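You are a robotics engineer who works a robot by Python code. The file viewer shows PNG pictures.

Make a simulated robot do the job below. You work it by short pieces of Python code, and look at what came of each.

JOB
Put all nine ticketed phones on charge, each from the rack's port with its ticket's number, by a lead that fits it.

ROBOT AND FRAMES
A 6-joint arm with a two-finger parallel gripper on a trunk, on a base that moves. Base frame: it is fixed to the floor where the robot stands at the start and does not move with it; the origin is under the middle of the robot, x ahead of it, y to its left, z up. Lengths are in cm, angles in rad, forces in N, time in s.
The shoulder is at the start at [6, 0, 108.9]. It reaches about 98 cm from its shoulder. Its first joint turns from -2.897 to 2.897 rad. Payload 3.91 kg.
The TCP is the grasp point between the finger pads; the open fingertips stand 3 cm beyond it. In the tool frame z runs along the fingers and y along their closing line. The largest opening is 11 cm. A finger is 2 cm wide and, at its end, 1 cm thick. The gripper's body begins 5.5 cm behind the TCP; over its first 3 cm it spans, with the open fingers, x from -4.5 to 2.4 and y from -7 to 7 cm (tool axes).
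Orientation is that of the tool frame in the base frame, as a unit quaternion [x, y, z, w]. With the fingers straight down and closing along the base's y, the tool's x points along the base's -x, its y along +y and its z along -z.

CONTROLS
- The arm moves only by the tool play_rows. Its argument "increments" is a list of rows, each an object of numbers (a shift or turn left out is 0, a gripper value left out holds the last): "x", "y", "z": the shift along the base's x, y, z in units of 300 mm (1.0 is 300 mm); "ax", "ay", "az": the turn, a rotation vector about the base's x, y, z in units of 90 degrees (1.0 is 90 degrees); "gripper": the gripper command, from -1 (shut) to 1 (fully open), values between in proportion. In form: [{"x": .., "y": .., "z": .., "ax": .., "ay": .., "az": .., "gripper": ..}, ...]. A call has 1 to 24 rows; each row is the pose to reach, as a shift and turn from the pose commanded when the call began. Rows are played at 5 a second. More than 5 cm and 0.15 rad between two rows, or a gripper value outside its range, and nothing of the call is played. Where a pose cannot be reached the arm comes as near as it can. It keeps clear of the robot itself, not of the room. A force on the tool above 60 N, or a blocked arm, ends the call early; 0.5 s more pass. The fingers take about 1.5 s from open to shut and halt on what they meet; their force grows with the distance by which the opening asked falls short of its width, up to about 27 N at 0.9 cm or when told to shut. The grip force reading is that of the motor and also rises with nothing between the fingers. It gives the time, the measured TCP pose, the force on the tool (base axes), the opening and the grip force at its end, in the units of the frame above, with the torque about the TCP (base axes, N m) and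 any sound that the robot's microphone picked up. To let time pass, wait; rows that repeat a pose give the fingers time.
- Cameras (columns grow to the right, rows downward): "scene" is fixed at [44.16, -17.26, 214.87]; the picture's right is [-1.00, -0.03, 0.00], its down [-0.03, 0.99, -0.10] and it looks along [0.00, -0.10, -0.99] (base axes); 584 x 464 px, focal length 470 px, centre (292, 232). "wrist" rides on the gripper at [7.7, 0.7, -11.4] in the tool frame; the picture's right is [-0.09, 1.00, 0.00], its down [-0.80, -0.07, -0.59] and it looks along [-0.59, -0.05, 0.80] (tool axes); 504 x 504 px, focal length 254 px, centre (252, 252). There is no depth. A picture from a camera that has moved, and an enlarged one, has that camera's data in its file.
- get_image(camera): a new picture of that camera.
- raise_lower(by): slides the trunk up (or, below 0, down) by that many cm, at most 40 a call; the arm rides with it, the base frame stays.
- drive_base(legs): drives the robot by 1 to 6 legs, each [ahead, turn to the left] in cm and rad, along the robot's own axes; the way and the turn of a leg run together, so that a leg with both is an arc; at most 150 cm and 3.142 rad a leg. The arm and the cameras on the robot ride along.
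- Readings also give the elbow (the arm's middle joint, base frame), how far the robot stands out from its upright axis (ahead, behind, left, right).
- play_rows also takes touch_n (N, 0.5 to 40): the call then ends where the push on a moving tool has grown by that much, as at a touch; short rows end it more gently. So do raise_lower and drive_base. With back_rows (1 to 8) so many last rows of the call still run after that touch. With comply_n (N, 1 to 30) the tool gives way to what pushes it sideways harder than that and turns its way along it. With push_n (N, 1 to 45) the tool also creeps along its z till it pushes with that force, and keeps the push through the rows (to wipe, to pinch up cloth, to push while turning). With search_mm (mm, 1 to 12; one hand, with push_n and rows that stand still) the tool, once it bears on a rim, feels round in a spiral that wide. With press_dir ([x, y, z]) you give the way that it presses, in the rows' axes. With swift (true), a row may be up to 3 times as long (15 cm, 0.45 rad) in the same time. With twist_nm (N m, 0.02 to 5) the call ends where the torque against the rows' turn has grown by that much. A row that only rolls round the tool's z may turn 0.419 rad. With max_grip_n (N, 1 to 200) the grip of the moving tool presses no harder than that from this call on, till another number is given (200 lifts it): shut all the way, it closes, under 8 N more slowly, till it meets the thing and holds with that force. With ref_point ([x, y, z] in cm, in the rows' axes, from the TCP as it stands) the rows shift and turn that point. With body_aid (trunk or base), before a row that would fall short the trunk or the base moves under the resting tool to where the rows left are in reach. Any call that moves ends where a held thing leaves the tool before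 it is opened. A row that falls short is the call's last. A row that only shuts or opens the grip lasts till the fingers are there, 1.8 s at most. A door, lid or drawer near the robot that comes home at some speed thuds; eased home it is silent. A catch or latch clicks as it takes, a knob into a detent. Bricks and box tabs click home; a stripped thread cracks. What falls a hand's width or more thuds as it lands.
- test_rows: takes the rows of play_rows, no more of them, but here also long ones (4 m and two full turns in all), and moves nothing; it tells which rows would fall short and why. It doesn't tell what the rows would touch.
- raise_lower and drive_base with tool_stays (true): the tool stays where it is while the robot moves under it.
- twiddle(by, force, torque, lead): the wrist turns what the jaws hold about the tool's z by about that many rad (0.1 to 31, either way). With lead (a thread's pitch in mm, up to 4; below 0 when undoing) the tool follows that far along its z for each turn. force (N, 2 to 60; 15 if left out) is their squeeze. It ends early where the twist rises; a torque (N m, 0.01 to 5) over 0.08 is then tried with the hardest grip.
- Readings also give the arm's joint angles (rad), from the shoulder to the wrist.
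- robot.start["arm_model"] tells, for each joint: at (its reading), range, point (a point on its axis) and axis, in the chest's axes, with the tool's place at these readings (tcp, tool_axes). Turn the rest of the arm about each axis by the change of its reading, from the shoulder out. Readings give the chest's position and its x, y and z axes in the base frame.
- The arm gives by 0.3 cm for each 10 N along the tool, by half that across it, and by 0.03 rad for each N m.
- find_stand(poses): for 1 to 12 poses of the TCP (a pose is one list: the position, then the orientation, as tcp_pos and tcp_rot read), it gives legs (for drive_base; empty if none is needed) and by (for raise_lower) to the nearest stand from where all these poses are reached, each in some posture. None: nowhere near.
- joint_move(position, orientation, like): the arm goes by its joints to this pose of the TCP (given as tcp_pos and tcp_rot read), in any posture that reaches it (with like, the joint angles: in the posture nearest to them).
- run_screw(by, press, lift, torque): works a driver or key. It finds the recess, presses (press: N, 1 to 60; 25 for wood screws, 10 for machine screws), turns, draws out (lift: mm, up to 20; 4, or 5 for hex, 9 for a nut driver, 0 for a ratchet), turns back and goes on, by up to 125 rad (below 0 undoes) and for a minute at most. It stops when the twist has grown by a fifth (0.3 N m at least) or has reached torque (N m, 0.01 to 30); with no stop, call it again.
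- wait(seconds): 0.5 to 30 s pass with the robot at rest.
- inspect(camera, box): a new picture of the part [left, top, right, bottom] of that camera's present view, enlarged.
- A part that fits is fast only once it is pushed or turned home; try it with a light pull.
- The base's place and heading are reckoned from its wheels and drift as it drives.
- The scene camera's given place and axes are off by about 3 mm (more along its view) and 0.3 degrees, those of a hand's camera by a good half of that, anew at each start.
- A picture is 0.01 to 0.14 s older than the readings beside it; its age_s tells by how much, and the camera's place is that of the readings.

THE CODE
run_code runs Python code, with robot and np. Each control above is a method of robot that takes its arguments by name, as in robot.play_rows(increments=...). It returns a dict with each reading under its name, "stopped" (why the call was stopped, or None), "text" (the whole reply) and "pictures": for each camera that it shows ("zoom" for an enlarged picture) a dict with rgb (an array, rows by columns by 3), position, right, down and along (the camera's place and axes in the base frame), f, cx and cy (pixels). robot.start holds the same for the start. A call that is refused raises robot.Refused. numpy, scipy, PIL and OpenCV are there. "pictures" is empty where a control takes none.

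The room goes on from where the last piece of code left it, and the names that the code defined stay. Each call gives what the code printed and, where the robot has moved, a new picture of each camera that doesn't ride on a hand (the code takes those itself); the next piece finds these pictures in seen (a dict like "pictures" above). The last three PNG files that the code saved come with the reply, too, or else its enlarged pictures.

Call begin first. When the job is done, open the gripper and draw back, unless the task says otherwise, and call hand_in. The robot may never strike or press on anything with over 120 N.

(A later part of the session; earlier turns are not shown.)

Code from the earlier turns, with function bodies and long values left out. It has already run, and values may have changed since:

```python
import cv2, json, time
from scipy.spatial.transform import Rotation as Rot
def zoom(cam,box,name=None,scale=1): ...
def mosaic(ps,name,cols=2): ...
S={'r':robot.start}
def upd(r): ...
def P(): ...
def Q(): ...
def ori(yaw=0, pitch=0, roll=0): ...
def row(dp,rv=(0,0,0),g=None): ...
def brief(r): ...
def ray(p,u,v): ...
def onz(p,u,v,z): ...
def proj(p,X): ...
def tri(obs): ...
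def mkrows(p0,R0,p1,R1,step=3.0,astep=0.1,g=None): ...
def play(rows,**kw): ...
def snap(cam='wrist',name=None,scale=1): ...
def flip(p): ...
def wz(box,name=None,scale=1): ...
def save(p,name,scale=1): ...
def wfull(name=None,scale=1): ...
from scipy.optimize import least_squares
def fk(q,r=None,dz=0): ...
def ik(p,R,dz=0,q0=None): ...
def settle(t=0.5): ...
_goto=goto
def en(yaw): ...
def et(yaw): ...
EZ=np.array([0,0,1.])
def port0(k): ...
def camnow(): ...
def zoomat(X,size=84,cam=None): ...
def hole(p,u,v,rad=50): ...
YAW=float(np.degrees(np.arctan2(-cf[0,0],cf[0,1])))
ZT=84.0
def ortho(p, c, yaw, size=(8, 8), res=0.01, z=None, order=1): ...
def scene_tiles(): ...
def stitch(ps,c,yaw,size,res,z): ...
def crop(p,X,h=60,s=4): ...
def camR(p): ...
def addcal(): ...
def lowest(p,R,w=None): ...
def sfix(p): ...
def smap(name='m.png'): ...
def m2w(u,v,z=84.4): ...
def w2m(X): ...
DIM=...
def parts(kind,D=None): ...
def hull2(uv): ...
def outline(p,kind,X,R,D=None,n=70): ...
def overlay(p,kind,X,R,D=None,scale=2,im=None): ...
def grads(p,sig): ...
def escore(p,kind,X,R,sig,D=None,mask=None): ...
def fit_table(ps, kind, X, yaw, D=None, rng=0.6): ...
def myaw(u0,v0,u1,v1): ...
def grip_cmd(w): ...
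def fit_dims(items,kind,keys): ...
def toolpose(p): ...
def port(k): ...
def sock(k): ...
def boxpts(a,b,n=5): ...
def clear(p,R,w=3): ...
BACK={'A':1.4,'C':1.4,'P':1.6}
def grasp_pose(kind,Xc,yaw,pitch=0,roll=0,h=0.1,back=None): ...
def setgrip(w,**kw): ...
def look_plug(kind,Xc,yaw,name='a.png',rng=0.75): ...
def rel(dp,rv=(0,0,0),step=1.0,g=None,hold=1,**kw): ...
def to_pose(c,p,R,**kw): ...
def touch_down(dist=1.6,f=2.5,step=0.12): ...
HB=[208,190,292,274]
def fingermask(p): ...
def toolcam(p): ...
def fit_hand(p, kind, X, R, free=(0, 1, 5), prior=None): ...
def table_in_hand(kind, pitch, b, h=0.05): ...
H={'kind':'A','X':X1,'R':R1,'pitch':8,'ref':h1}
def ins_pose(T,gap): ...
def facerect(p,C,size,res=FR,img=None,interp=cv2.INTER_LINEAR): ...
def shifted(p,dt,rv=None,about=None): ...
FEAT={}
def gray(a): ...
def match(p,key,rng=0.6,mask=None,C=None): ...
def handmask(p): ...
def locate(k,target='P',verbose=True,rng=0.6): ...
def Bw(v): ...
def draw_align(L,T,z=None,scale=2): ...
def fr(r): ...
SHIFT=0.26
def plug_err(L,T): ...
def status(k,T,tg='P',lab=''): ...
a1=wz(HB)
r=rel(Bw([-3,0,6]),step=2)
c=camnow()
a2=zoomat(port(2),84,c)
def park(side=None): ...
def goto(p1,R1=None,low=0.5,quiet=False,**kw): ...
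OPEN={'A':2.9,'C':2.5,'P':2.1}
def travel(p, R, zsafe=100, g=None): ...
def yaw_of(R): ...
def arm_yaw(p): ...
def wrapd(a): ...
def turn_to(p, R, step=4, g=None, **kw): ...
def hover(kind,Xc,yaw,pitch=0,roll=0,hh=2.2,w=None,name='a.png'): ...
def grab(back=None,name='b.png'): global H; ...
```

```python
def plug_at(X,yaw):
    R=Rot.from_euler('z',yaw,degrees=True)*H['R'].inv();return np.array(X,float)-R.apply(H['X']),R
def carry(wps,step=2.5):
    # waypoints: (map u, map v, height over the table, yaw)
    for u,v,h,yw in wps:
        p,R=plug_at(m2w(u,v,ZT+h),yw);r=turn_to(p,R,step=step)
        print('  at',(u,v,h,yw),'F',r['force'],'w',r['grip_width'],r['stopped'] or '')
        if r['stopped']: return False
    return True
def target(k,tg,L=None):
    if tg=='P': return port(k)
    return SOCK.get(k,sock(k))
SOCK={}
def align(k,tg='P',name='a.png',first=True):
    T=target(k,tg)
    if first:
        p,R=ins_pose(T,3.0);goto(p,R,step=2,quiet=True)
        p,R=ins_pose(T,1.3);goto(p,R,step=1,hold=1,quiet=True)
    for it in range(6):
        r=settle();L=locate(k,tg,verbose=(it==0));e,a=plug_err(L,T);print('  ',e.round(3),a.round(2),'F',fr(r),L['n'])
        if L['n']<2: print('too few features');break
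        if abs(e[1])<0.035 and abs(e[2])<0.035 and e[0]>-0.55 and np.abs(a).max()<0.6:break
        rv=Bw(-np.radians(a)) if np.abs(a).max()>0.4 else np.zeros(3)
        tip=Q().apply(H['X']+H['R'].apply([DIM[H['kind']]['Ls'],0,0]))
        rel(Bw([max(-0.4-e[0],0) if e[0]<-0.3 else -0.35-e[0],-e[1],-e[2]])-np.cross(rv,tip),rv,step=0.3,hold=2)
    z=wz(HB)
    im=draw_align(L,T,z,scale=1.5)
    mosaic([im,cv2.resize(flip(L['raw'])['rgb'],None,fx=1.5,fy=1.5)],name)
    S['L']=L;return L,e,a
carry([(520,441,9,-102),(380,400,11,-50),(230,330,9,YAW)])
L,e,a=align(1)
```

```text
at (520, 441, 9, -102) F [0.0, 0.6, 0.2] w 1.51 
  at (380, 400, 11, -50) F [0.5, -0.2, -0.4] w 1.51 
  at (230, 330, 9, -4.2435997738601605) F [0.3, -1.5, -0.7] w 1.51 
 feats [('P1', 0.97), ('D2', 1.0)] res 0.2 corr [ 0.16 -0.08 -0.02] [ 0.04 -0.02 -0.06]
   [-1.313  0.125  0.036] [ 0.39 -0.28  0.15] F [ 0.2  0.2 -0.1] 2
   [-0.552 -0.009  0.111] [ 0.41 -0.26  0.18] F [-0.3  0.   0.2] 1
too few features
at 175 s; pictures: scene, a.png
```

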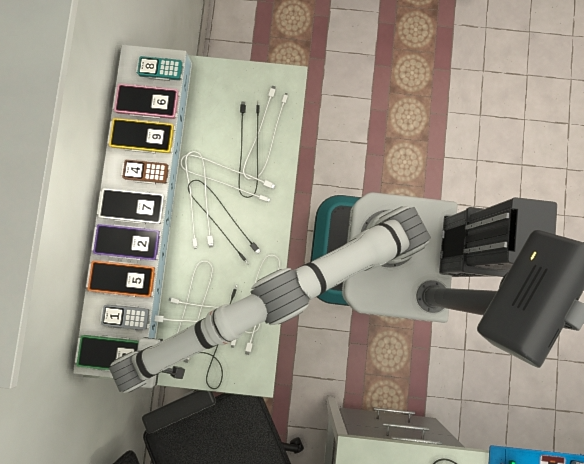

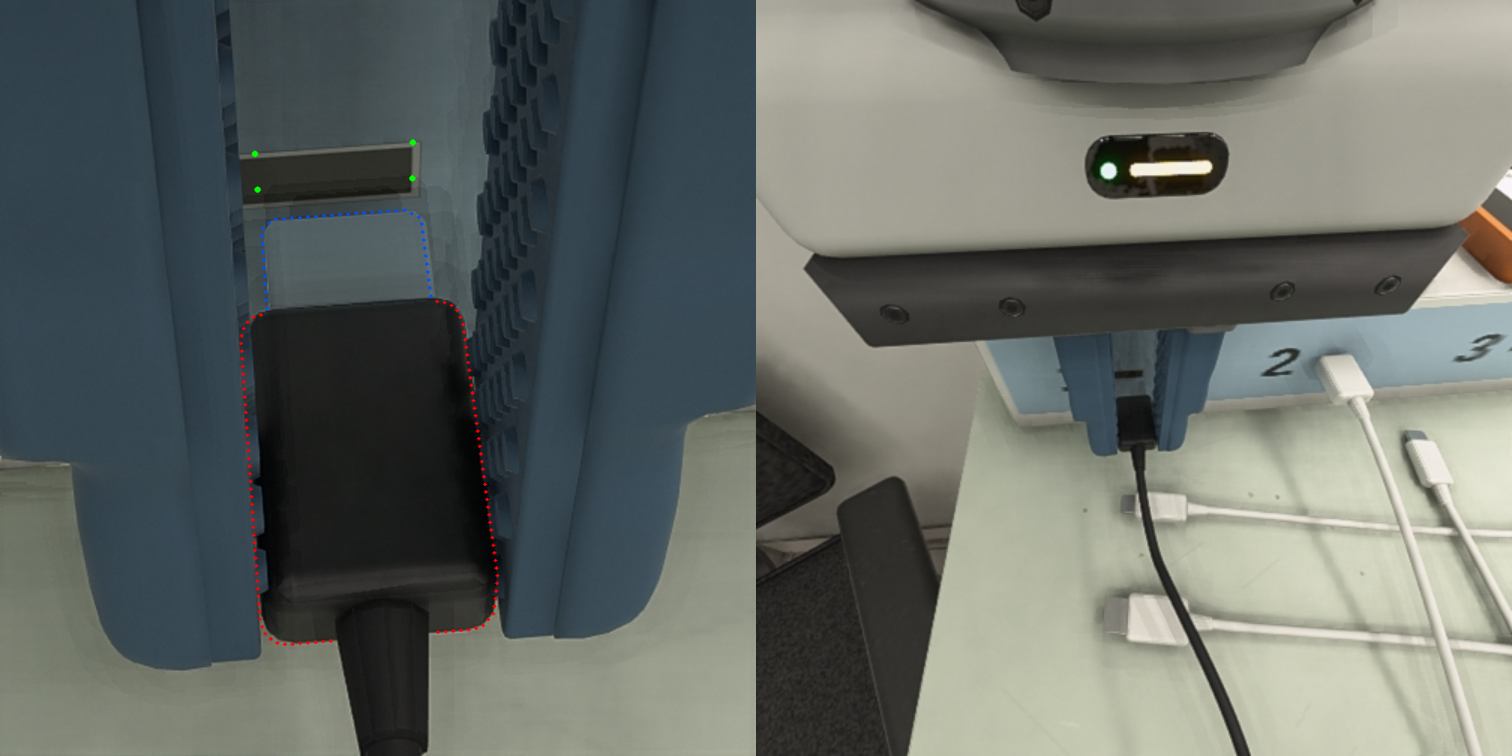

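```python
DV=np.array([-0.55,-0.045,0.835]);DV/=np.linalg.norm(DV)
def locate(k,target='P',verbose=True,rng=0.55):
    c=camnow();obs=[];pics={}
    x0=toolpose(c)[1].apply(DV*SHIFT)
    for j in range(max(1,k-2),min(9,k+2)+1):
        Xz=port(j)+et(YAW)*1.1
        u,v=proj(c,port(j)+et(YAW)*(2.15 if j>k else 0))
        if not(8<u<496 and 8<v<496): continue
        z=wz(HB) if (j==k and target=='P') else zoomat(Xz,84 if abs(j-k)<2 else 96,c)
        pics[j]=z;mk=handmask(z)
        for t in ('D','P'):
            if t=='P' and j in USEDP: continue
            X,s,fr_=match(shifted(z,x0),(t,j),rng,mk)
            if X is not None and s>(0.78 if (j==k and t=='P') else 0.9): obs.append(((t,j),z,proj(shifted(z,x0),X),s,fr_))
    T=port(k) if target=='P' else sock(k)
    def f(x):
        res=[];t=x[:3]*0.1+x0;rv=x[3:]*0.003
        for key,z,uv,s,fr_ in obs:
            res+=list((proj(shifted(z,t,rv,T),FEAT[key][0])-uv)/((0.9 if fr_>0.95 else 1.3)*(2 if abs(key[1]-k)==2 else 1)))
        cam=shifted(c,t,rv,T)['position']-c['position']-x0
        return np.r_[res,cam/0.12,x[3:]]
    sol=least_squares(f,np.zeros(6),loss='soft_l1',f_scale=2.);x=np.r_[sol.x[:3]*0.1+x0,sol.x[3:]*0.003]
    if verbose: print(' feats',[(o[0][0]+str(o[0][1]),round(o[3],2)) for o in obs],'res',sol.fun[:-6].round(1),'corr',(x[:3]-x0).round(2),np.degrees(x[3:]).round(2))
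    L=dict(c=shifted(c,x[:3],x[3:],T),x=x,T=T,pics=pics,n=len(obs),raw=c,keys=[o[0] for o in obs])
    L['fix']=lambda p:shifted(p,x[:3],x[3:],T)
    return L
USEDP={2}
L,e,a=align(1,first=False)
```

```text
feats [('P1', 0.9), ('D2', 0.99), ('D3', 0.99)] res [ 0.5 -0.4 -0.8  0.4  1.  -0.3] corr [0.01 0.05 0.04] [-0.08 -0.01 -0.1 ]
   [-0.433 -0.086 -0.031] [ 0.3  -0.28  0.06] F [ 0.1  0.1 -0.2] 3
   [-0.423  0.025  0.032] [ 0.3  -0.3   0.06] F [ 0.   0.  -0.1] 3
at 176 s; pictures: scene, a.png
```

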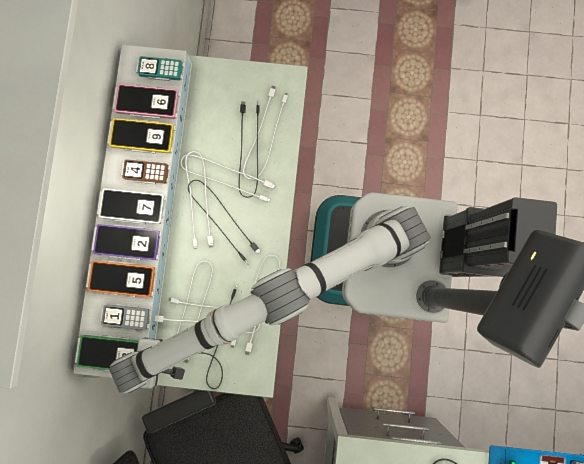

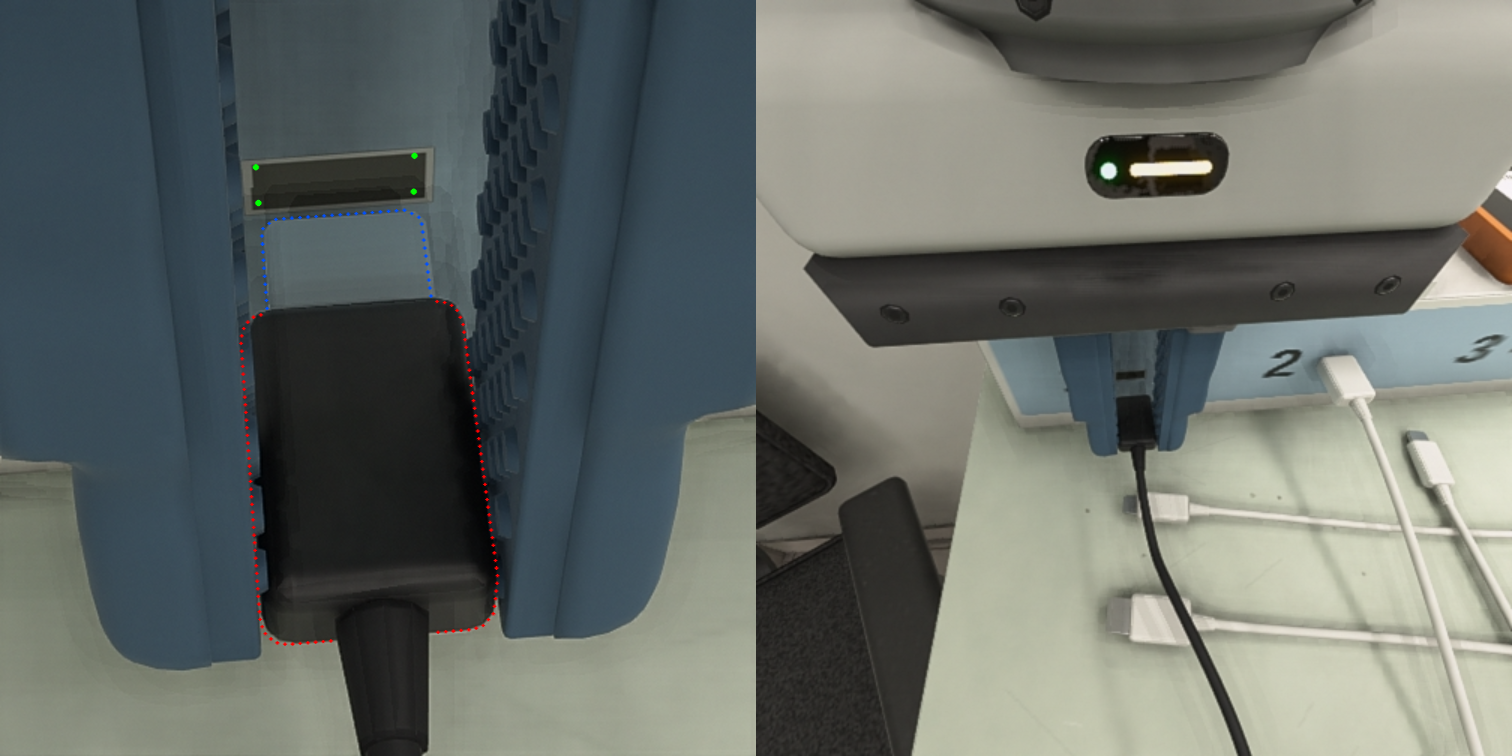

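```python
def sounds(r):
    for l in r['text'].split('\n'):
        if any(w in l for w in('sound','click','heard','thud','microphone')): print('   >>',l)
def push(k,tg='P',fmax=15,name='a.png',e=None):
    T=target(k,tg);Ls=DIM[H['kind']]['Ls'];ims=[];last=None;ok=False
    if e is None: L,e,a,f=status(k,T,tg,'start')
    f=np.zeros(3)
    for i in range(14):
        d=(0.28-e[0]) if e[0]<-0.1 else (0.3 if f[0]>-11 else 0.18)
        side=np.clip(np.array([f[1],f[2]])*0.015,-0.06,0.06)*(np.abs(f[1:])>1.2)
        r=rel(Bw([d,side[0],side[1]]),step=0.08,hold=1);sounds(r)
        if r['stopped']: print(r['stopped'])
        last=e[0];L,e,a,f=status(k,T,tg,' push');ims.append(wz(HB))
        if e[0]<0.12 and f[0]<-4.5: print('NOT ENTERED');break
        if f[0]<-fmax:
            ok=e[0]>Ls-0.12;print('home' if ok else 'STOPPED SHORT',round(e[0],2));break
    mosaic([ims[0],ims[len(ims)//2],ims[-1]],name,3)
    S['ef']=(e,f);return ok
def release(k,tg='P',name='b.png',pull=2.0):
    global H
    T=target(k,tg);e0,f=S['ef']
    for i in range(8):
        side=np.clip(np.array([f[1],f[2]])*0.015,-0.06,0.06)*(np.abs(f[1:])>1.2)
        r=rel(Bw([-(0.3 if f[0]<-8 else 0.12),side[0],side[1]]),step=0.1,hold=1);sounds(r)
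        L,e,a,f=status(k,T,tg,' pull')
        if f[0]>pull or e[0]<e0[0]-0.12:break
    held=f[0]>pull and e[0]>e0[0]-0.08
    print('holds' if held else 'DOES NOT HOLD')
    if not held: return False
    rel(Bw([0.15,0,0]),step=0.1);r=settle();print('  F',fr(r))
    r=setgrip(2*DIM[H['kind']]['hw']+1.1);sounds(r);a1=wz(HB)
    rel(Bw([-0.3,0,3]),step=1);r=rel(Bw([-3,0,6 if tg=='P' else 3]),step=2);sounds(r)
    H={'kind':None}
    if tg=='P': USEDP.add(k)
    c=camnow();a2=zoomat(T,84,c);mosaic([a1,a2,flip(c)],name,3);return True
if push(1,e=e): release(1)
```

```text
push [0.161 0.077 0.022] [ 0.24 -0.02  0.13] F [-2.5 -0.2 -1.8] [-0.02, 0.09, 0.0] 2
 push [0.294 0.077 0.028] [0.11 0.36 0.11] F [-7.1 -2.1  0.6] [-0.02, 0.16, -0.05] 2
 push [ 0.442  0.051 -0.009] [-0.02  0.59  0.02] F [-10.5  -2.5   0.9] [-0.07, 0.27, -0.04] 2
   >> heard: snap
 push [ 0.933 -0.019 -0.115] [0.31 0.55 0.25] F [-9.2 -0.1  0. ] [0.02, 0.23, -0.02] 1
 push [ 0.976 -0.003 -0.079] [0.3  0.7  0.16] F [-13.6  -0.7   1.6] [0.01, 0.36, -0.03] 1
 push [ 1.001 -0.031 -0.141] [0.14 1.14 0.23] F [-18.6  -2.2  -0.3] [-0.04, 0.47, -0.04] 1
home 1.0
 pull [0.894 0.069 0.048] [0.29 0.64 0.2 ] F [-11.5  -0.7   1.4] [0.01, 0.21, 0.02] 2
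 pull [ 0.995 -0.029 -0.124] [0.4  0.29 0.32] F [-4.   1.6 -1.4] [0.02, 0.13, 0.04] 1
 pull [ 0.985 -0.022 -0.114] [ 0.22 -0.06  0.21] F [-0.8  0.   0.6] [-0.04, -0.02, 0.0] 1
 pull [ 1.03  -0.053 -0.164] [ 0.34 -0.13  0.16] F [2.9 0.6 0.7] [-0.01, -0.09, 0.01] 1
holds
  F [-0.7 -0.8  0.6]
at 197 s; pictures: scene, a.png, b.png
```

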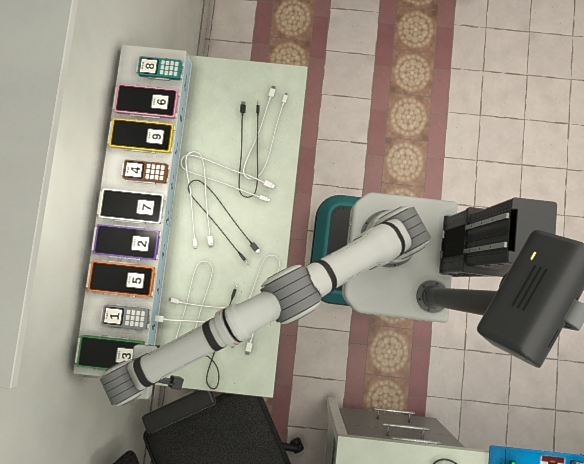

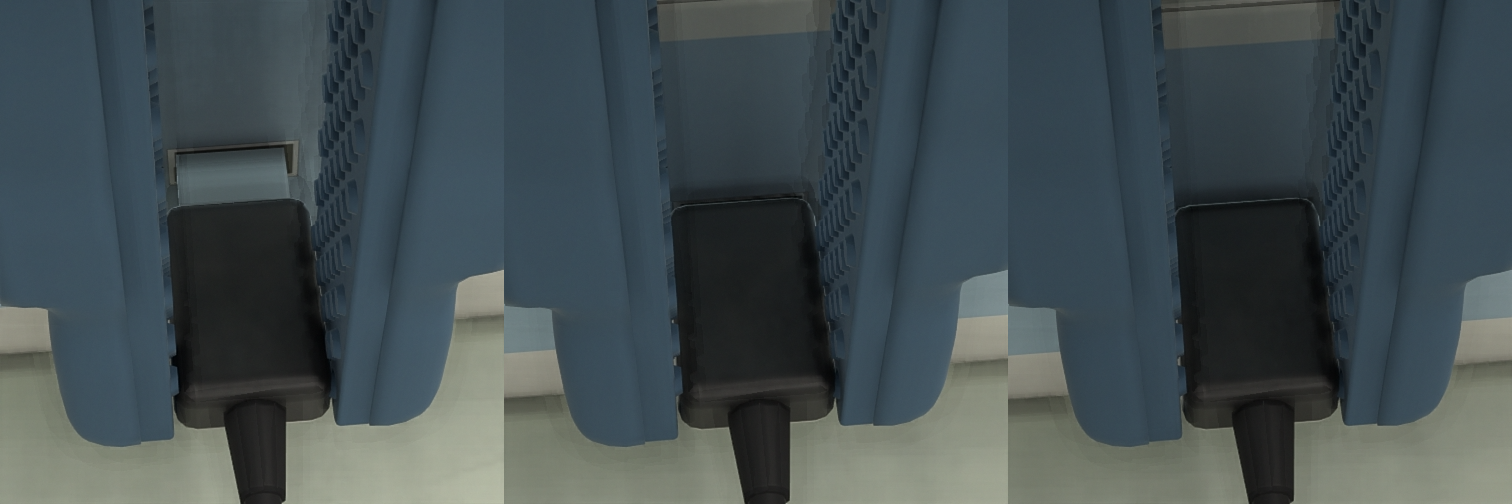

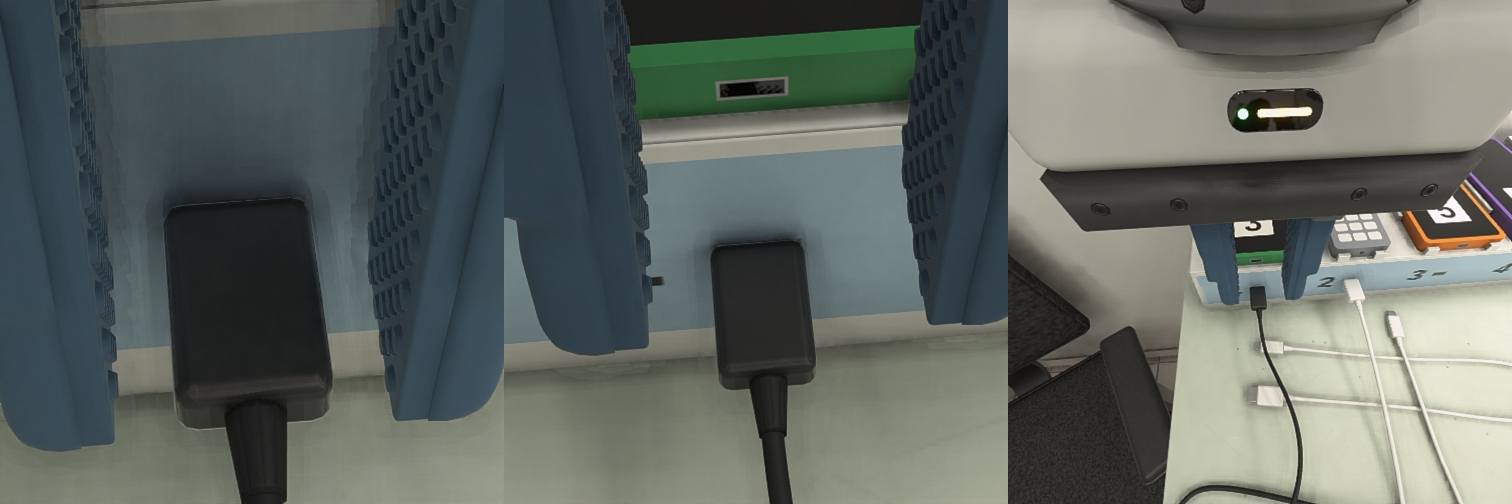

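```python
park();smap('a.png');
```

```text
at 200 s; pictures: scene, a.png
```

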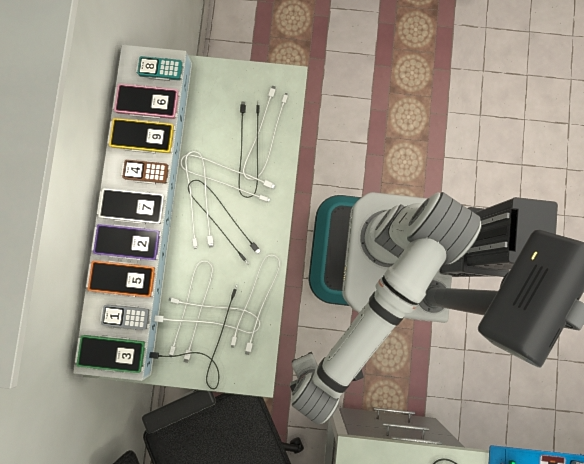

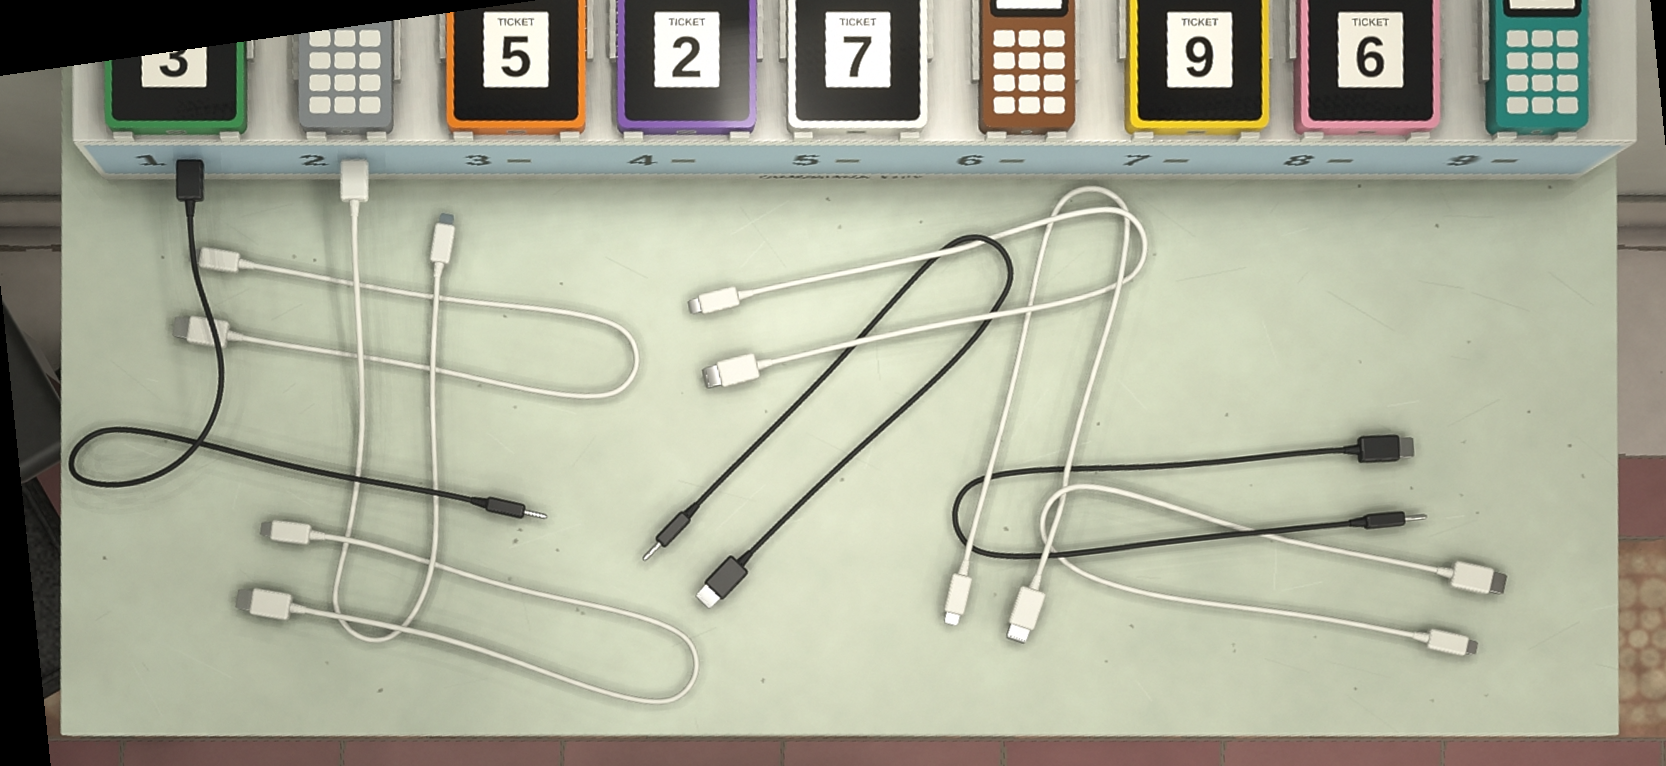

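```python
H={'kind':None}
SO={}
travel(sock(1)-en(YAW)*4+EZ*5,ori(YAW,2),g=grip_cmd(7.0))
for k in range(1,10):
    goto(sock(k)-en(YAW)*4+EZ*4.2,ori(YAW,2),hold=1,quiet=True);settle()
    L=locate(k,'S',verbose=False)
    z=zoomat(sock(k)-EZ*0.5,84,L['raw']);q=L['fix'](z)
    X,s,fr_=match(q,('S',k),0.3,fingermask(z))
    SO[k]=(q,X)
    # second ray: the low survey picture, fixed by its own port
    print(k,L['n'],None if X is None else (np.array([en(YAW),et(YAW),EZ])@(X-port(k))).round(3),round(s,2),L['x'][:3].round(2))
mosaic([facerect(SO[k][0],sock(k),(5,3)) for k in range(1,10)],'a.png',3)
```

```text
1 3 [0.39  0.01  4.283] 0.82 [ 0.19 -0.    0.  ]
2 4 [0.39  0.01  4.362] 0.97 [ 0.07  0.18 -0.03]
3 6 [0.39  0.011 4.311] 0.99 [ 0.11 -0.09 -0.19]
4 6 [3.900e-01 4.000e-03 4.323e+00] 0.98 [ 0.04  0.03 -0.04]
5 7 [3.900e-01 4.000e-03 4.311e+00] 1.0 [-0.1   0.09 -0.2 ]
6 8 [ 0.39  -0.     4.362] 0.8 [-0.01  0.08 -0.06]
7 8 [0.39  0.005 4.302] 0.99 [ 0.01  0.09 -0.12]
8 7 [3.900e-01 1.000e-03 4.298e+00] 1.0 [-0.03  0.09 -0.13]
9 5 [3.900e-01 4.000e-03 4.338e+00] 0.99 [-0.04  0.08 -0.22]
at 219 s; pictures: scene, a.png
```

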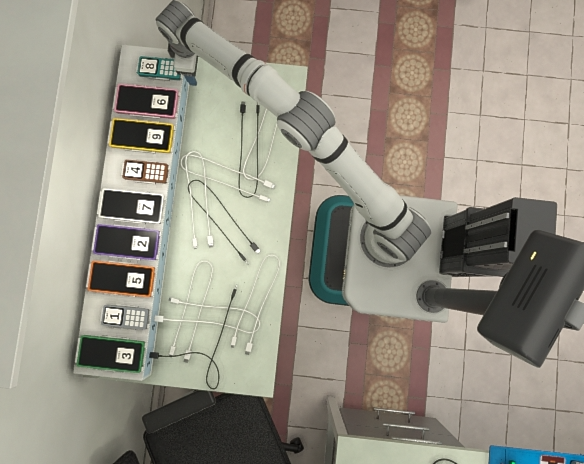

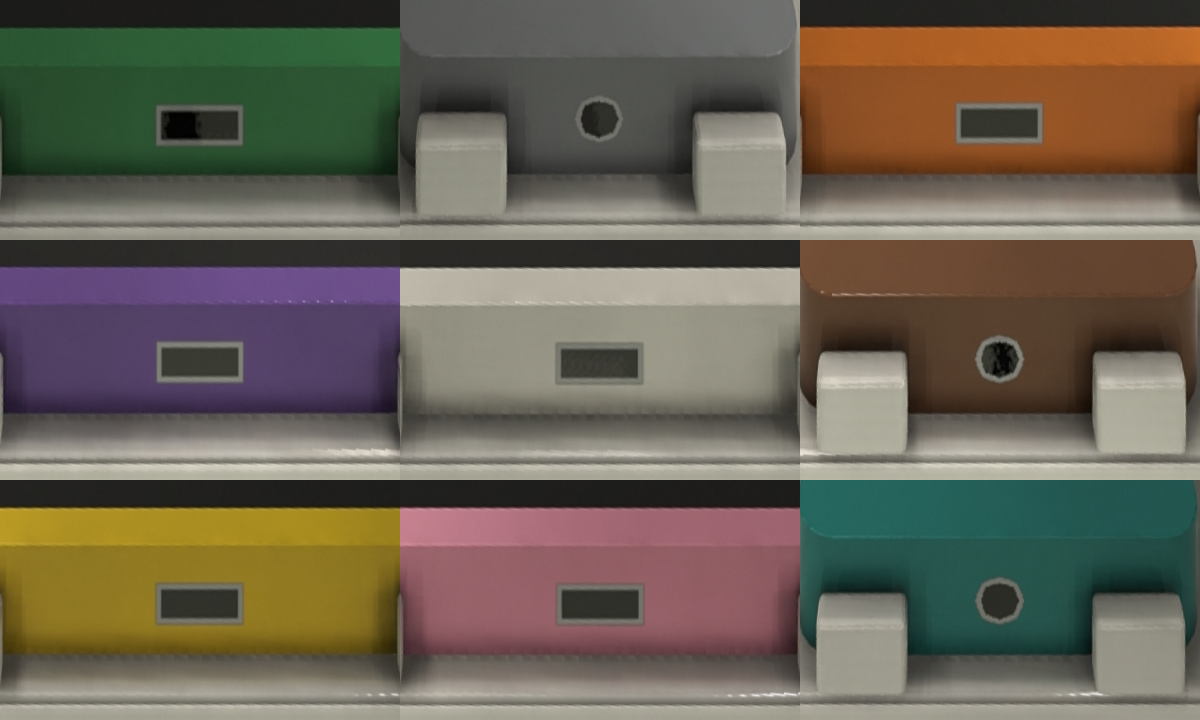

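```python
for k in range(1,10):
    SOCK[k]=port(k)+Bw([0.35,0.005,4.41 if k in(2,6,9) else 4.36]);FEAT['S',k]=(SOCK[k],FEAT['S',k][1])
USEDS=set()
def locate(k,target='P',verbose=True,rng=0.55):
    c=camnow();obs=[];pics={}
    x0=toolpose(c)[1].apply(DV*SHIFT)
    def tryf(z,key,mk,thr):
        X,s,fr_=match(shifted(z,x0),key,rng,mk)
        if X is not None and s>thr: obs.append((key,z,proj(shifted(z,x0),X),s,fr_))
    for j in range(max(1,k-2),min(9,k+2)+1):
        Xz=port(j)+et(YAW)*1.1
        u,v=proj(c,port(j)+et(YAW)*(2.15 if j>k else 0))
        if not(8<u<496 and 8<v<496): continue
        z=wz(HB) if (j==k and target=='P') else zoomat(Xz,84 if abs(j-k)<2 else 96,c)
        pics[j]=z;mk=handmask(z)
        tryf(z,('D',j),mk,0.9)
        if j not in USEDP: tryf(z,('P',j),mk,0.78 if j==k else 0.9)
        if target=='S' and abs(j-k)<2 and j not in USEDS:
            z=wz(HB) if j==k else zoomat(SOCK[j],84,c)
            tryf(z,('S',j),handmask(z),0.78 if j==k else 0.85)
    T=port(k) if target=='P' else SOCK[k]
    def f(x):
        res=[];t=x[:3]*0.1+x0;rv=x[3:]*0.003
        for key,z,uv,s,fr_ in obs:
            res+=list((proj(shifted(z,t,rv,T),FEAT[key][0])-uv)/((0.9 if fr_>0.95 else 1.3)*(2 if abs(key[1]-k)==2 else 1)*(1.5 if key[0]=='S' and key[1]!=k else 1)))
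        cam=shifted(c,t,rv,T)['position']-c['position']-x0
        return np.r_[res,cam/0.12,x[3:]]
    sol=least_squares(f,np.zeros(6),loss='soft_l1',f_scale=2.);x=np.r_[sol.x[:3]*0.1+x0,sol.x[3:]*0.003]
    if verbose: print(' feats',[(o[0][0]+str(o[0][1]),round(o[3],2)) for o in obs],'res',sol.fun[:-6].round(1),'corr',(x[:3]-x0).round(2),np.degrees(x[3:]).round(2))
    L=dict(c=shifted(c,x[:3],x[3:],T),x=x,T=T,pics=pics,n=len(obs),raw=c,keys=[o[0] for o in obs])
    L['fix']=lambda p:shifted(p,x[:3],x[3:],T)
    return L
goto(P()+[-6,3,5],quiet=True)
hover('P',m2w(505,508),myaw(487,503,546,517))
grab(back=1.55)
```

```text
clear (10.76, 17.15) j7 -129
fit [ 61.02 -12.71  84.4 ] -106.5 score 3.33 shift [0.05 0.11]
touch t=229.2 p=[61.14, -12.28, 87.03] F=[0.1, -0.4, -0.1] T=[0.02, 0.0, 0.01] w=2.14 gf=0.0 stop=stopped in row 11: the force on the tool changed by as much as was asked; the commanded pose now lies on the row's line, as far along as the tool got
grip t=231.1 p=[61.12, -12.36, 87.08] F=[-0.3, 0.2, -0.1] T=[0.04, 0.05, 0.01] w=0.76 gf=27.1 stop=None
in hand [-1.77 -0.04  2.65] [0.206 0.062 0.002] [0.014 0.01 ] 3.28 3.05
at 232 s; pictures: scene, a.png, b.png
```

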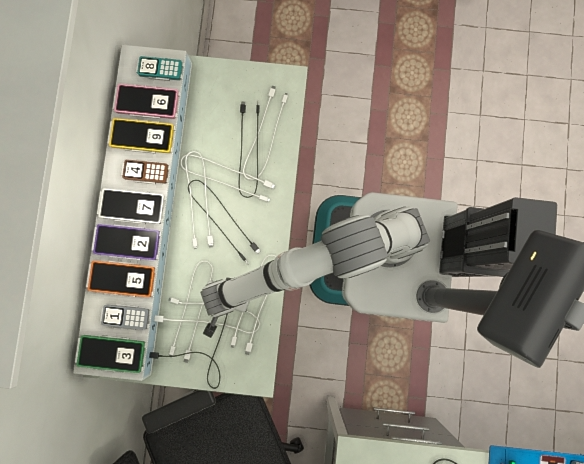

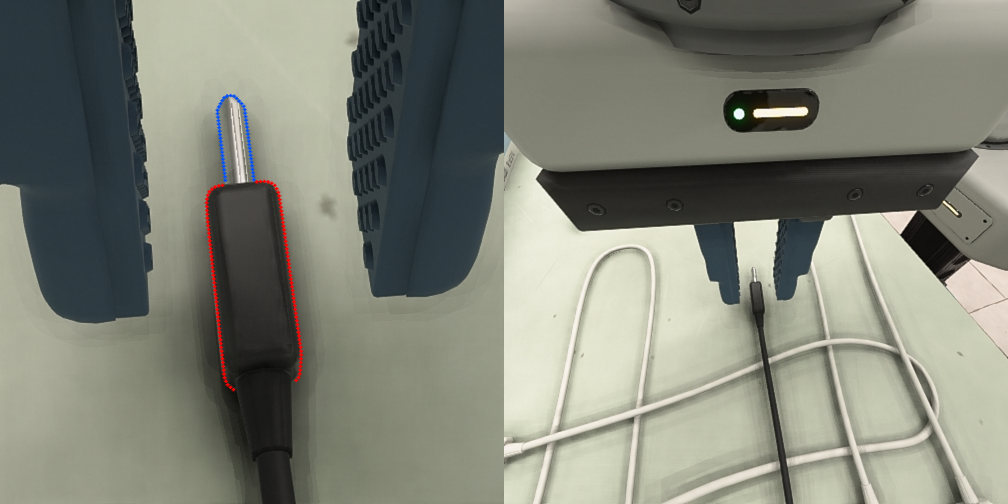

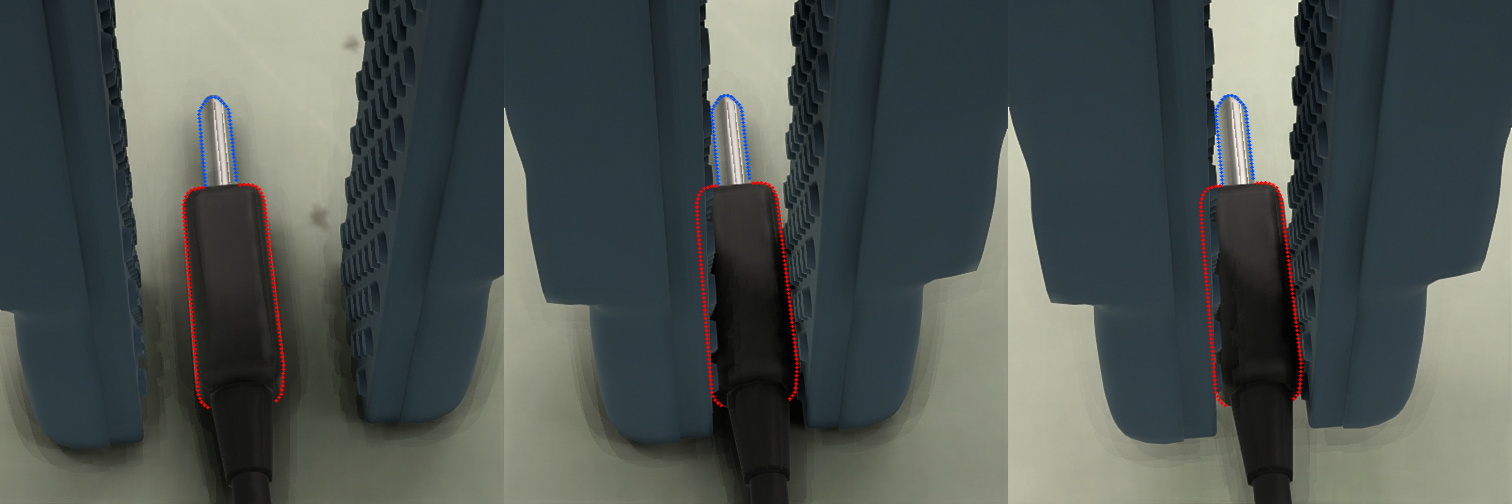

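```python
carry([(505,505,8,-106),(430,400,13,-55),(367,290,11,YAW)])
L,e,a=align(2,'S')
```

```text
at (505, 505, 8, -106) F [0.1, 0.6, 0.4] w 0.76 
  at (430, 400, 13, -55) F [0.7, 0.0, 0.0] w 0.76 
  at (367, 290, 11, -4.2435997738601605) F [-0.3, -0.6, -0.8] w 0.76 
 feats [('S1', 0.97), ('D3', 0.99), ('P3', 0.99), ('S3', 0.99), ('D4', 1.0), ('P4', 0.99)] res [ 0.   0.  -0.5  0.6 -0.6 -0.6  1.4 -0.1  0.5  0.2 -0.2 -0.4] corr [-0.06 -0.    0.19] [ 0.01 -0.07 -0.  ]
   [-1.381 -0.161  0.198] [-0.11 -0.13  0.22] F [-0.2 -0.3 -0.3] 6
   [-0.473  0.062  0.139] [-0.06 -0.16  0.24] F [ 0.1  0.3 -0. ] 7
   [-0.342 -0.023  0.001] [-0.08 -0.19  0.22] F [ 0.1  0.2 -0.3] 7
at 242 s; pictures: scene, a.png
```

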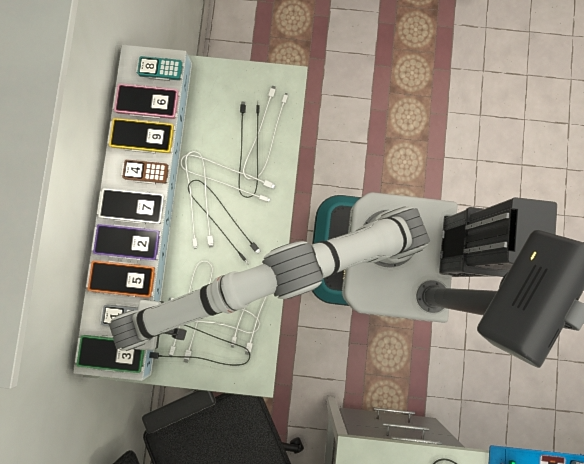

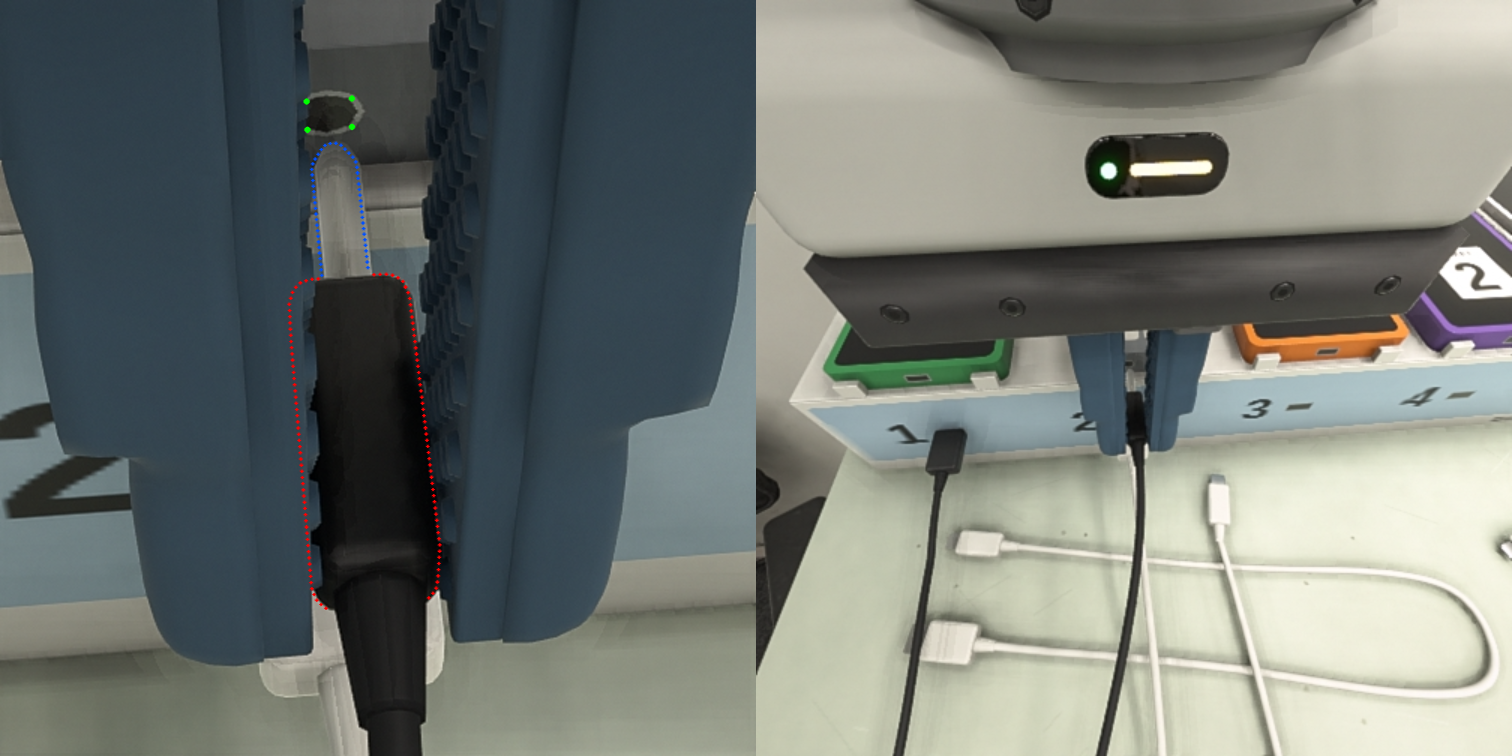

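```python
def push(k,tg='P',fmax=15,name='a.png',e=None):
    T=target(k,tg);Ls=DIM[H['kind']]['Ls'];ims=[];ok=False
    if e is None: L,e,a,f=status(k,T,tg,'start')
    f=np.zeros(3)
    for i in range(14):
        d=(0.28-e[0]) if e[0]<-0.1 else (0.3 if f[0]>-fmax+4 else 0.18)
        side=np.clip(np.array([f[1],f[2]])*0.015,-0.06,0.06)*(np.abs(f[1:])>1.2)
        r=rel(Bw([d,side[0],side[1]]),step=0.08,hold=1);sounds(r)
        if r['stopped']: print(r['stopped'])
        r=settle();sounds(r);L=locate(k,tg,verbose=False);e,a=plug_err(L,T);f=fr(r);ims.append(wz(HB))
        print(' push',e.round(3),a.round(2),'F',f,L['n'])
        if e[0]<0.12 and f[0]<-5.5: print('NOT ENTERED');break
        if e[0]>Ls+0.45: print('TOO FAR');break
        if f[0]<-fmax:
            ok=e[0]>Ls-0.12;print('home' if ok else 'STOPPED SHORT',round(e[0],2));break
    mosaic([ims[0],ims[len(ims)//2],ims[-1]],name,3)
    S['ef']=(e,f);return ok
USEDS.add(2)
ok=push(2,'S',fmax=14,e=e)
```

```text
push [ 0.329 -0.039  0.033] [-0.08 -0.08  0.23] F [ 0.1  0.5 -0.9] 6
 push [ 0.519  0.004 -0.02 ] [-0.06 -0.03  0.25] F [-3.7  0.4 -0.7] 6
 push [ 0.82  -0.021 -0.027] [-0.06  0.02  0.29] F [-3.4  0.3 -0.9] 7
 push [ 0.941  0.032 -0.034] [-0.19  0.31  0.22] F [-6.3 -0.9 -0.5] 7
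 push [ 1.218  0.013 -0.037] [-0.1   0.23  0.3 ] F [-8.1 -0.1 -0.3] 7
   >> heard: snap
 push [ 1.486  0.01  -0.03 ] [-0.11  0.47  0.3 ] F [-11.2  -0.   -0.4] 6
 push [ 1.487  0.015 -0.046] [-0.14  0.54  0.29] F [-13.8  -0.5   1. ] 6
 push [ 1.486  0.033 -0.05 ] [-0.24  0.81  0.26] F [-19.   -1.5   0.7] 7
home 1.49
at 256 s; pictures: scene, a.png
```

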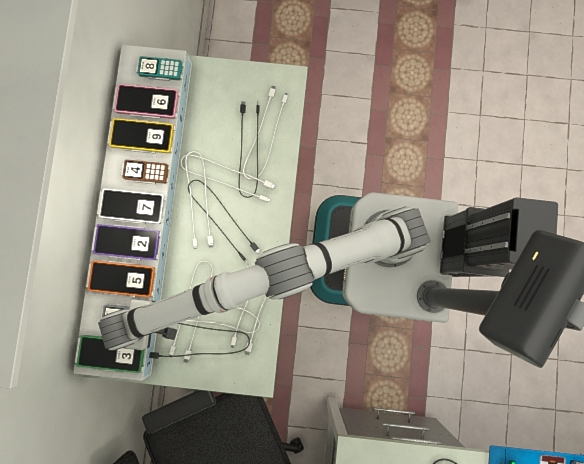

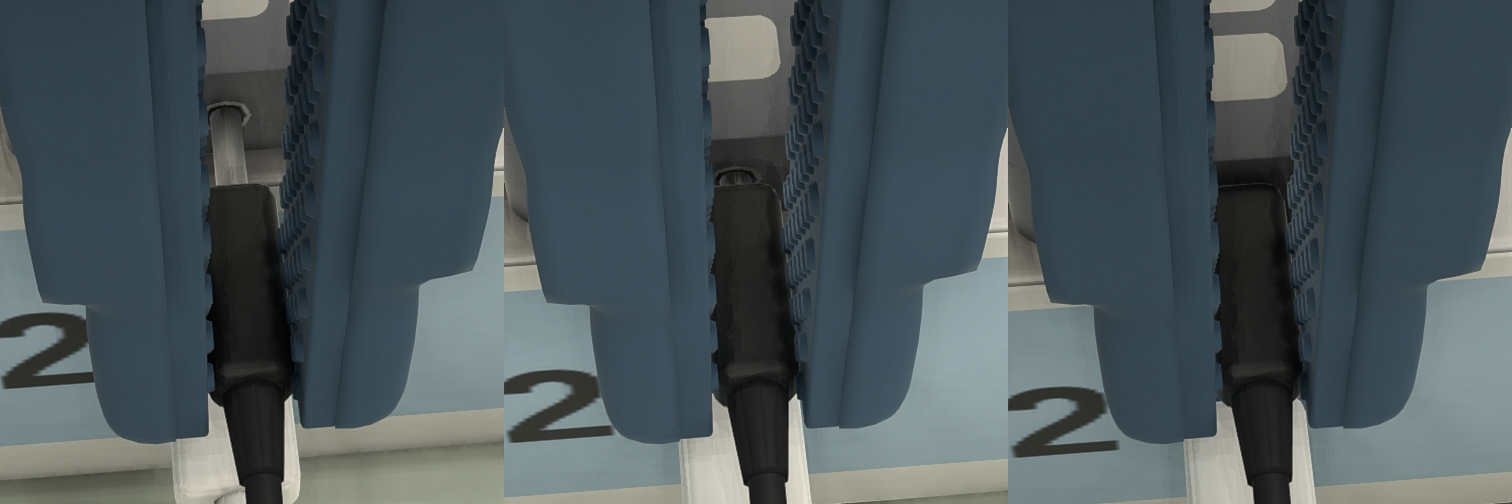

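```python
def release(k,tg='P',name='b.png',pull=1.8):
    global H
    T=target(k,tg);e0,f=S['ef'];tol=0.12 if tg=='P' else 0.22
    for i in range(9):
        side=np.clip(np.array([f[1],f[2]])*0.015,-0.06,0.06)*(np.abs(f[1:])>1.2)
        r=rel(Bw([-(0.3 if f[0]<-9 else (0.15 if f[0]<-3 else 0.09)),side[0],side[1]]),step=0.1,hold=1);sounds(r)
        r=settle();sounds(r);L=locate(k,tg,verbose=False);e,a=plug_err(L,T);f=fr(r)
        if f[0]>pull or e[0]<e0[0]-tol:break
    held=f[0]>pull and e[0]>e0[0]-tol
    print('holds' if held else 'DOES NOT HOLD',e.round(3),'F',f)
    if not held: return False
    rel(Bw([0.15,0,0]),step=0.1);r=settle();print('  F',fr(r))
    r=setgrip(2*DIM[H['kind']]['hw']+1.0);sounds(r);a1=wz(HB)
    rel(Bw([-0.3,0,3]),step=1);r=rel(Bw([-3,0,6 if tg=='P' else 3]),step=2);sounds(r)
    H={'kind':None}
    (USEDP if tg=='P' else USEDS).add(k)
    c=camnow();a2=zoomat(T,84,c);mosaic([a1,a2,flip(c)],name,3);return True
if release(2,'S'): park();smap('a.png')
```

```text
holds [ 1.406  0.038 -0.005] F [ 2.8  0.6 -0.8]
  F [-0.1  0.5  0.3]
at 269 s; pictures: scene, b.png, a.png
```

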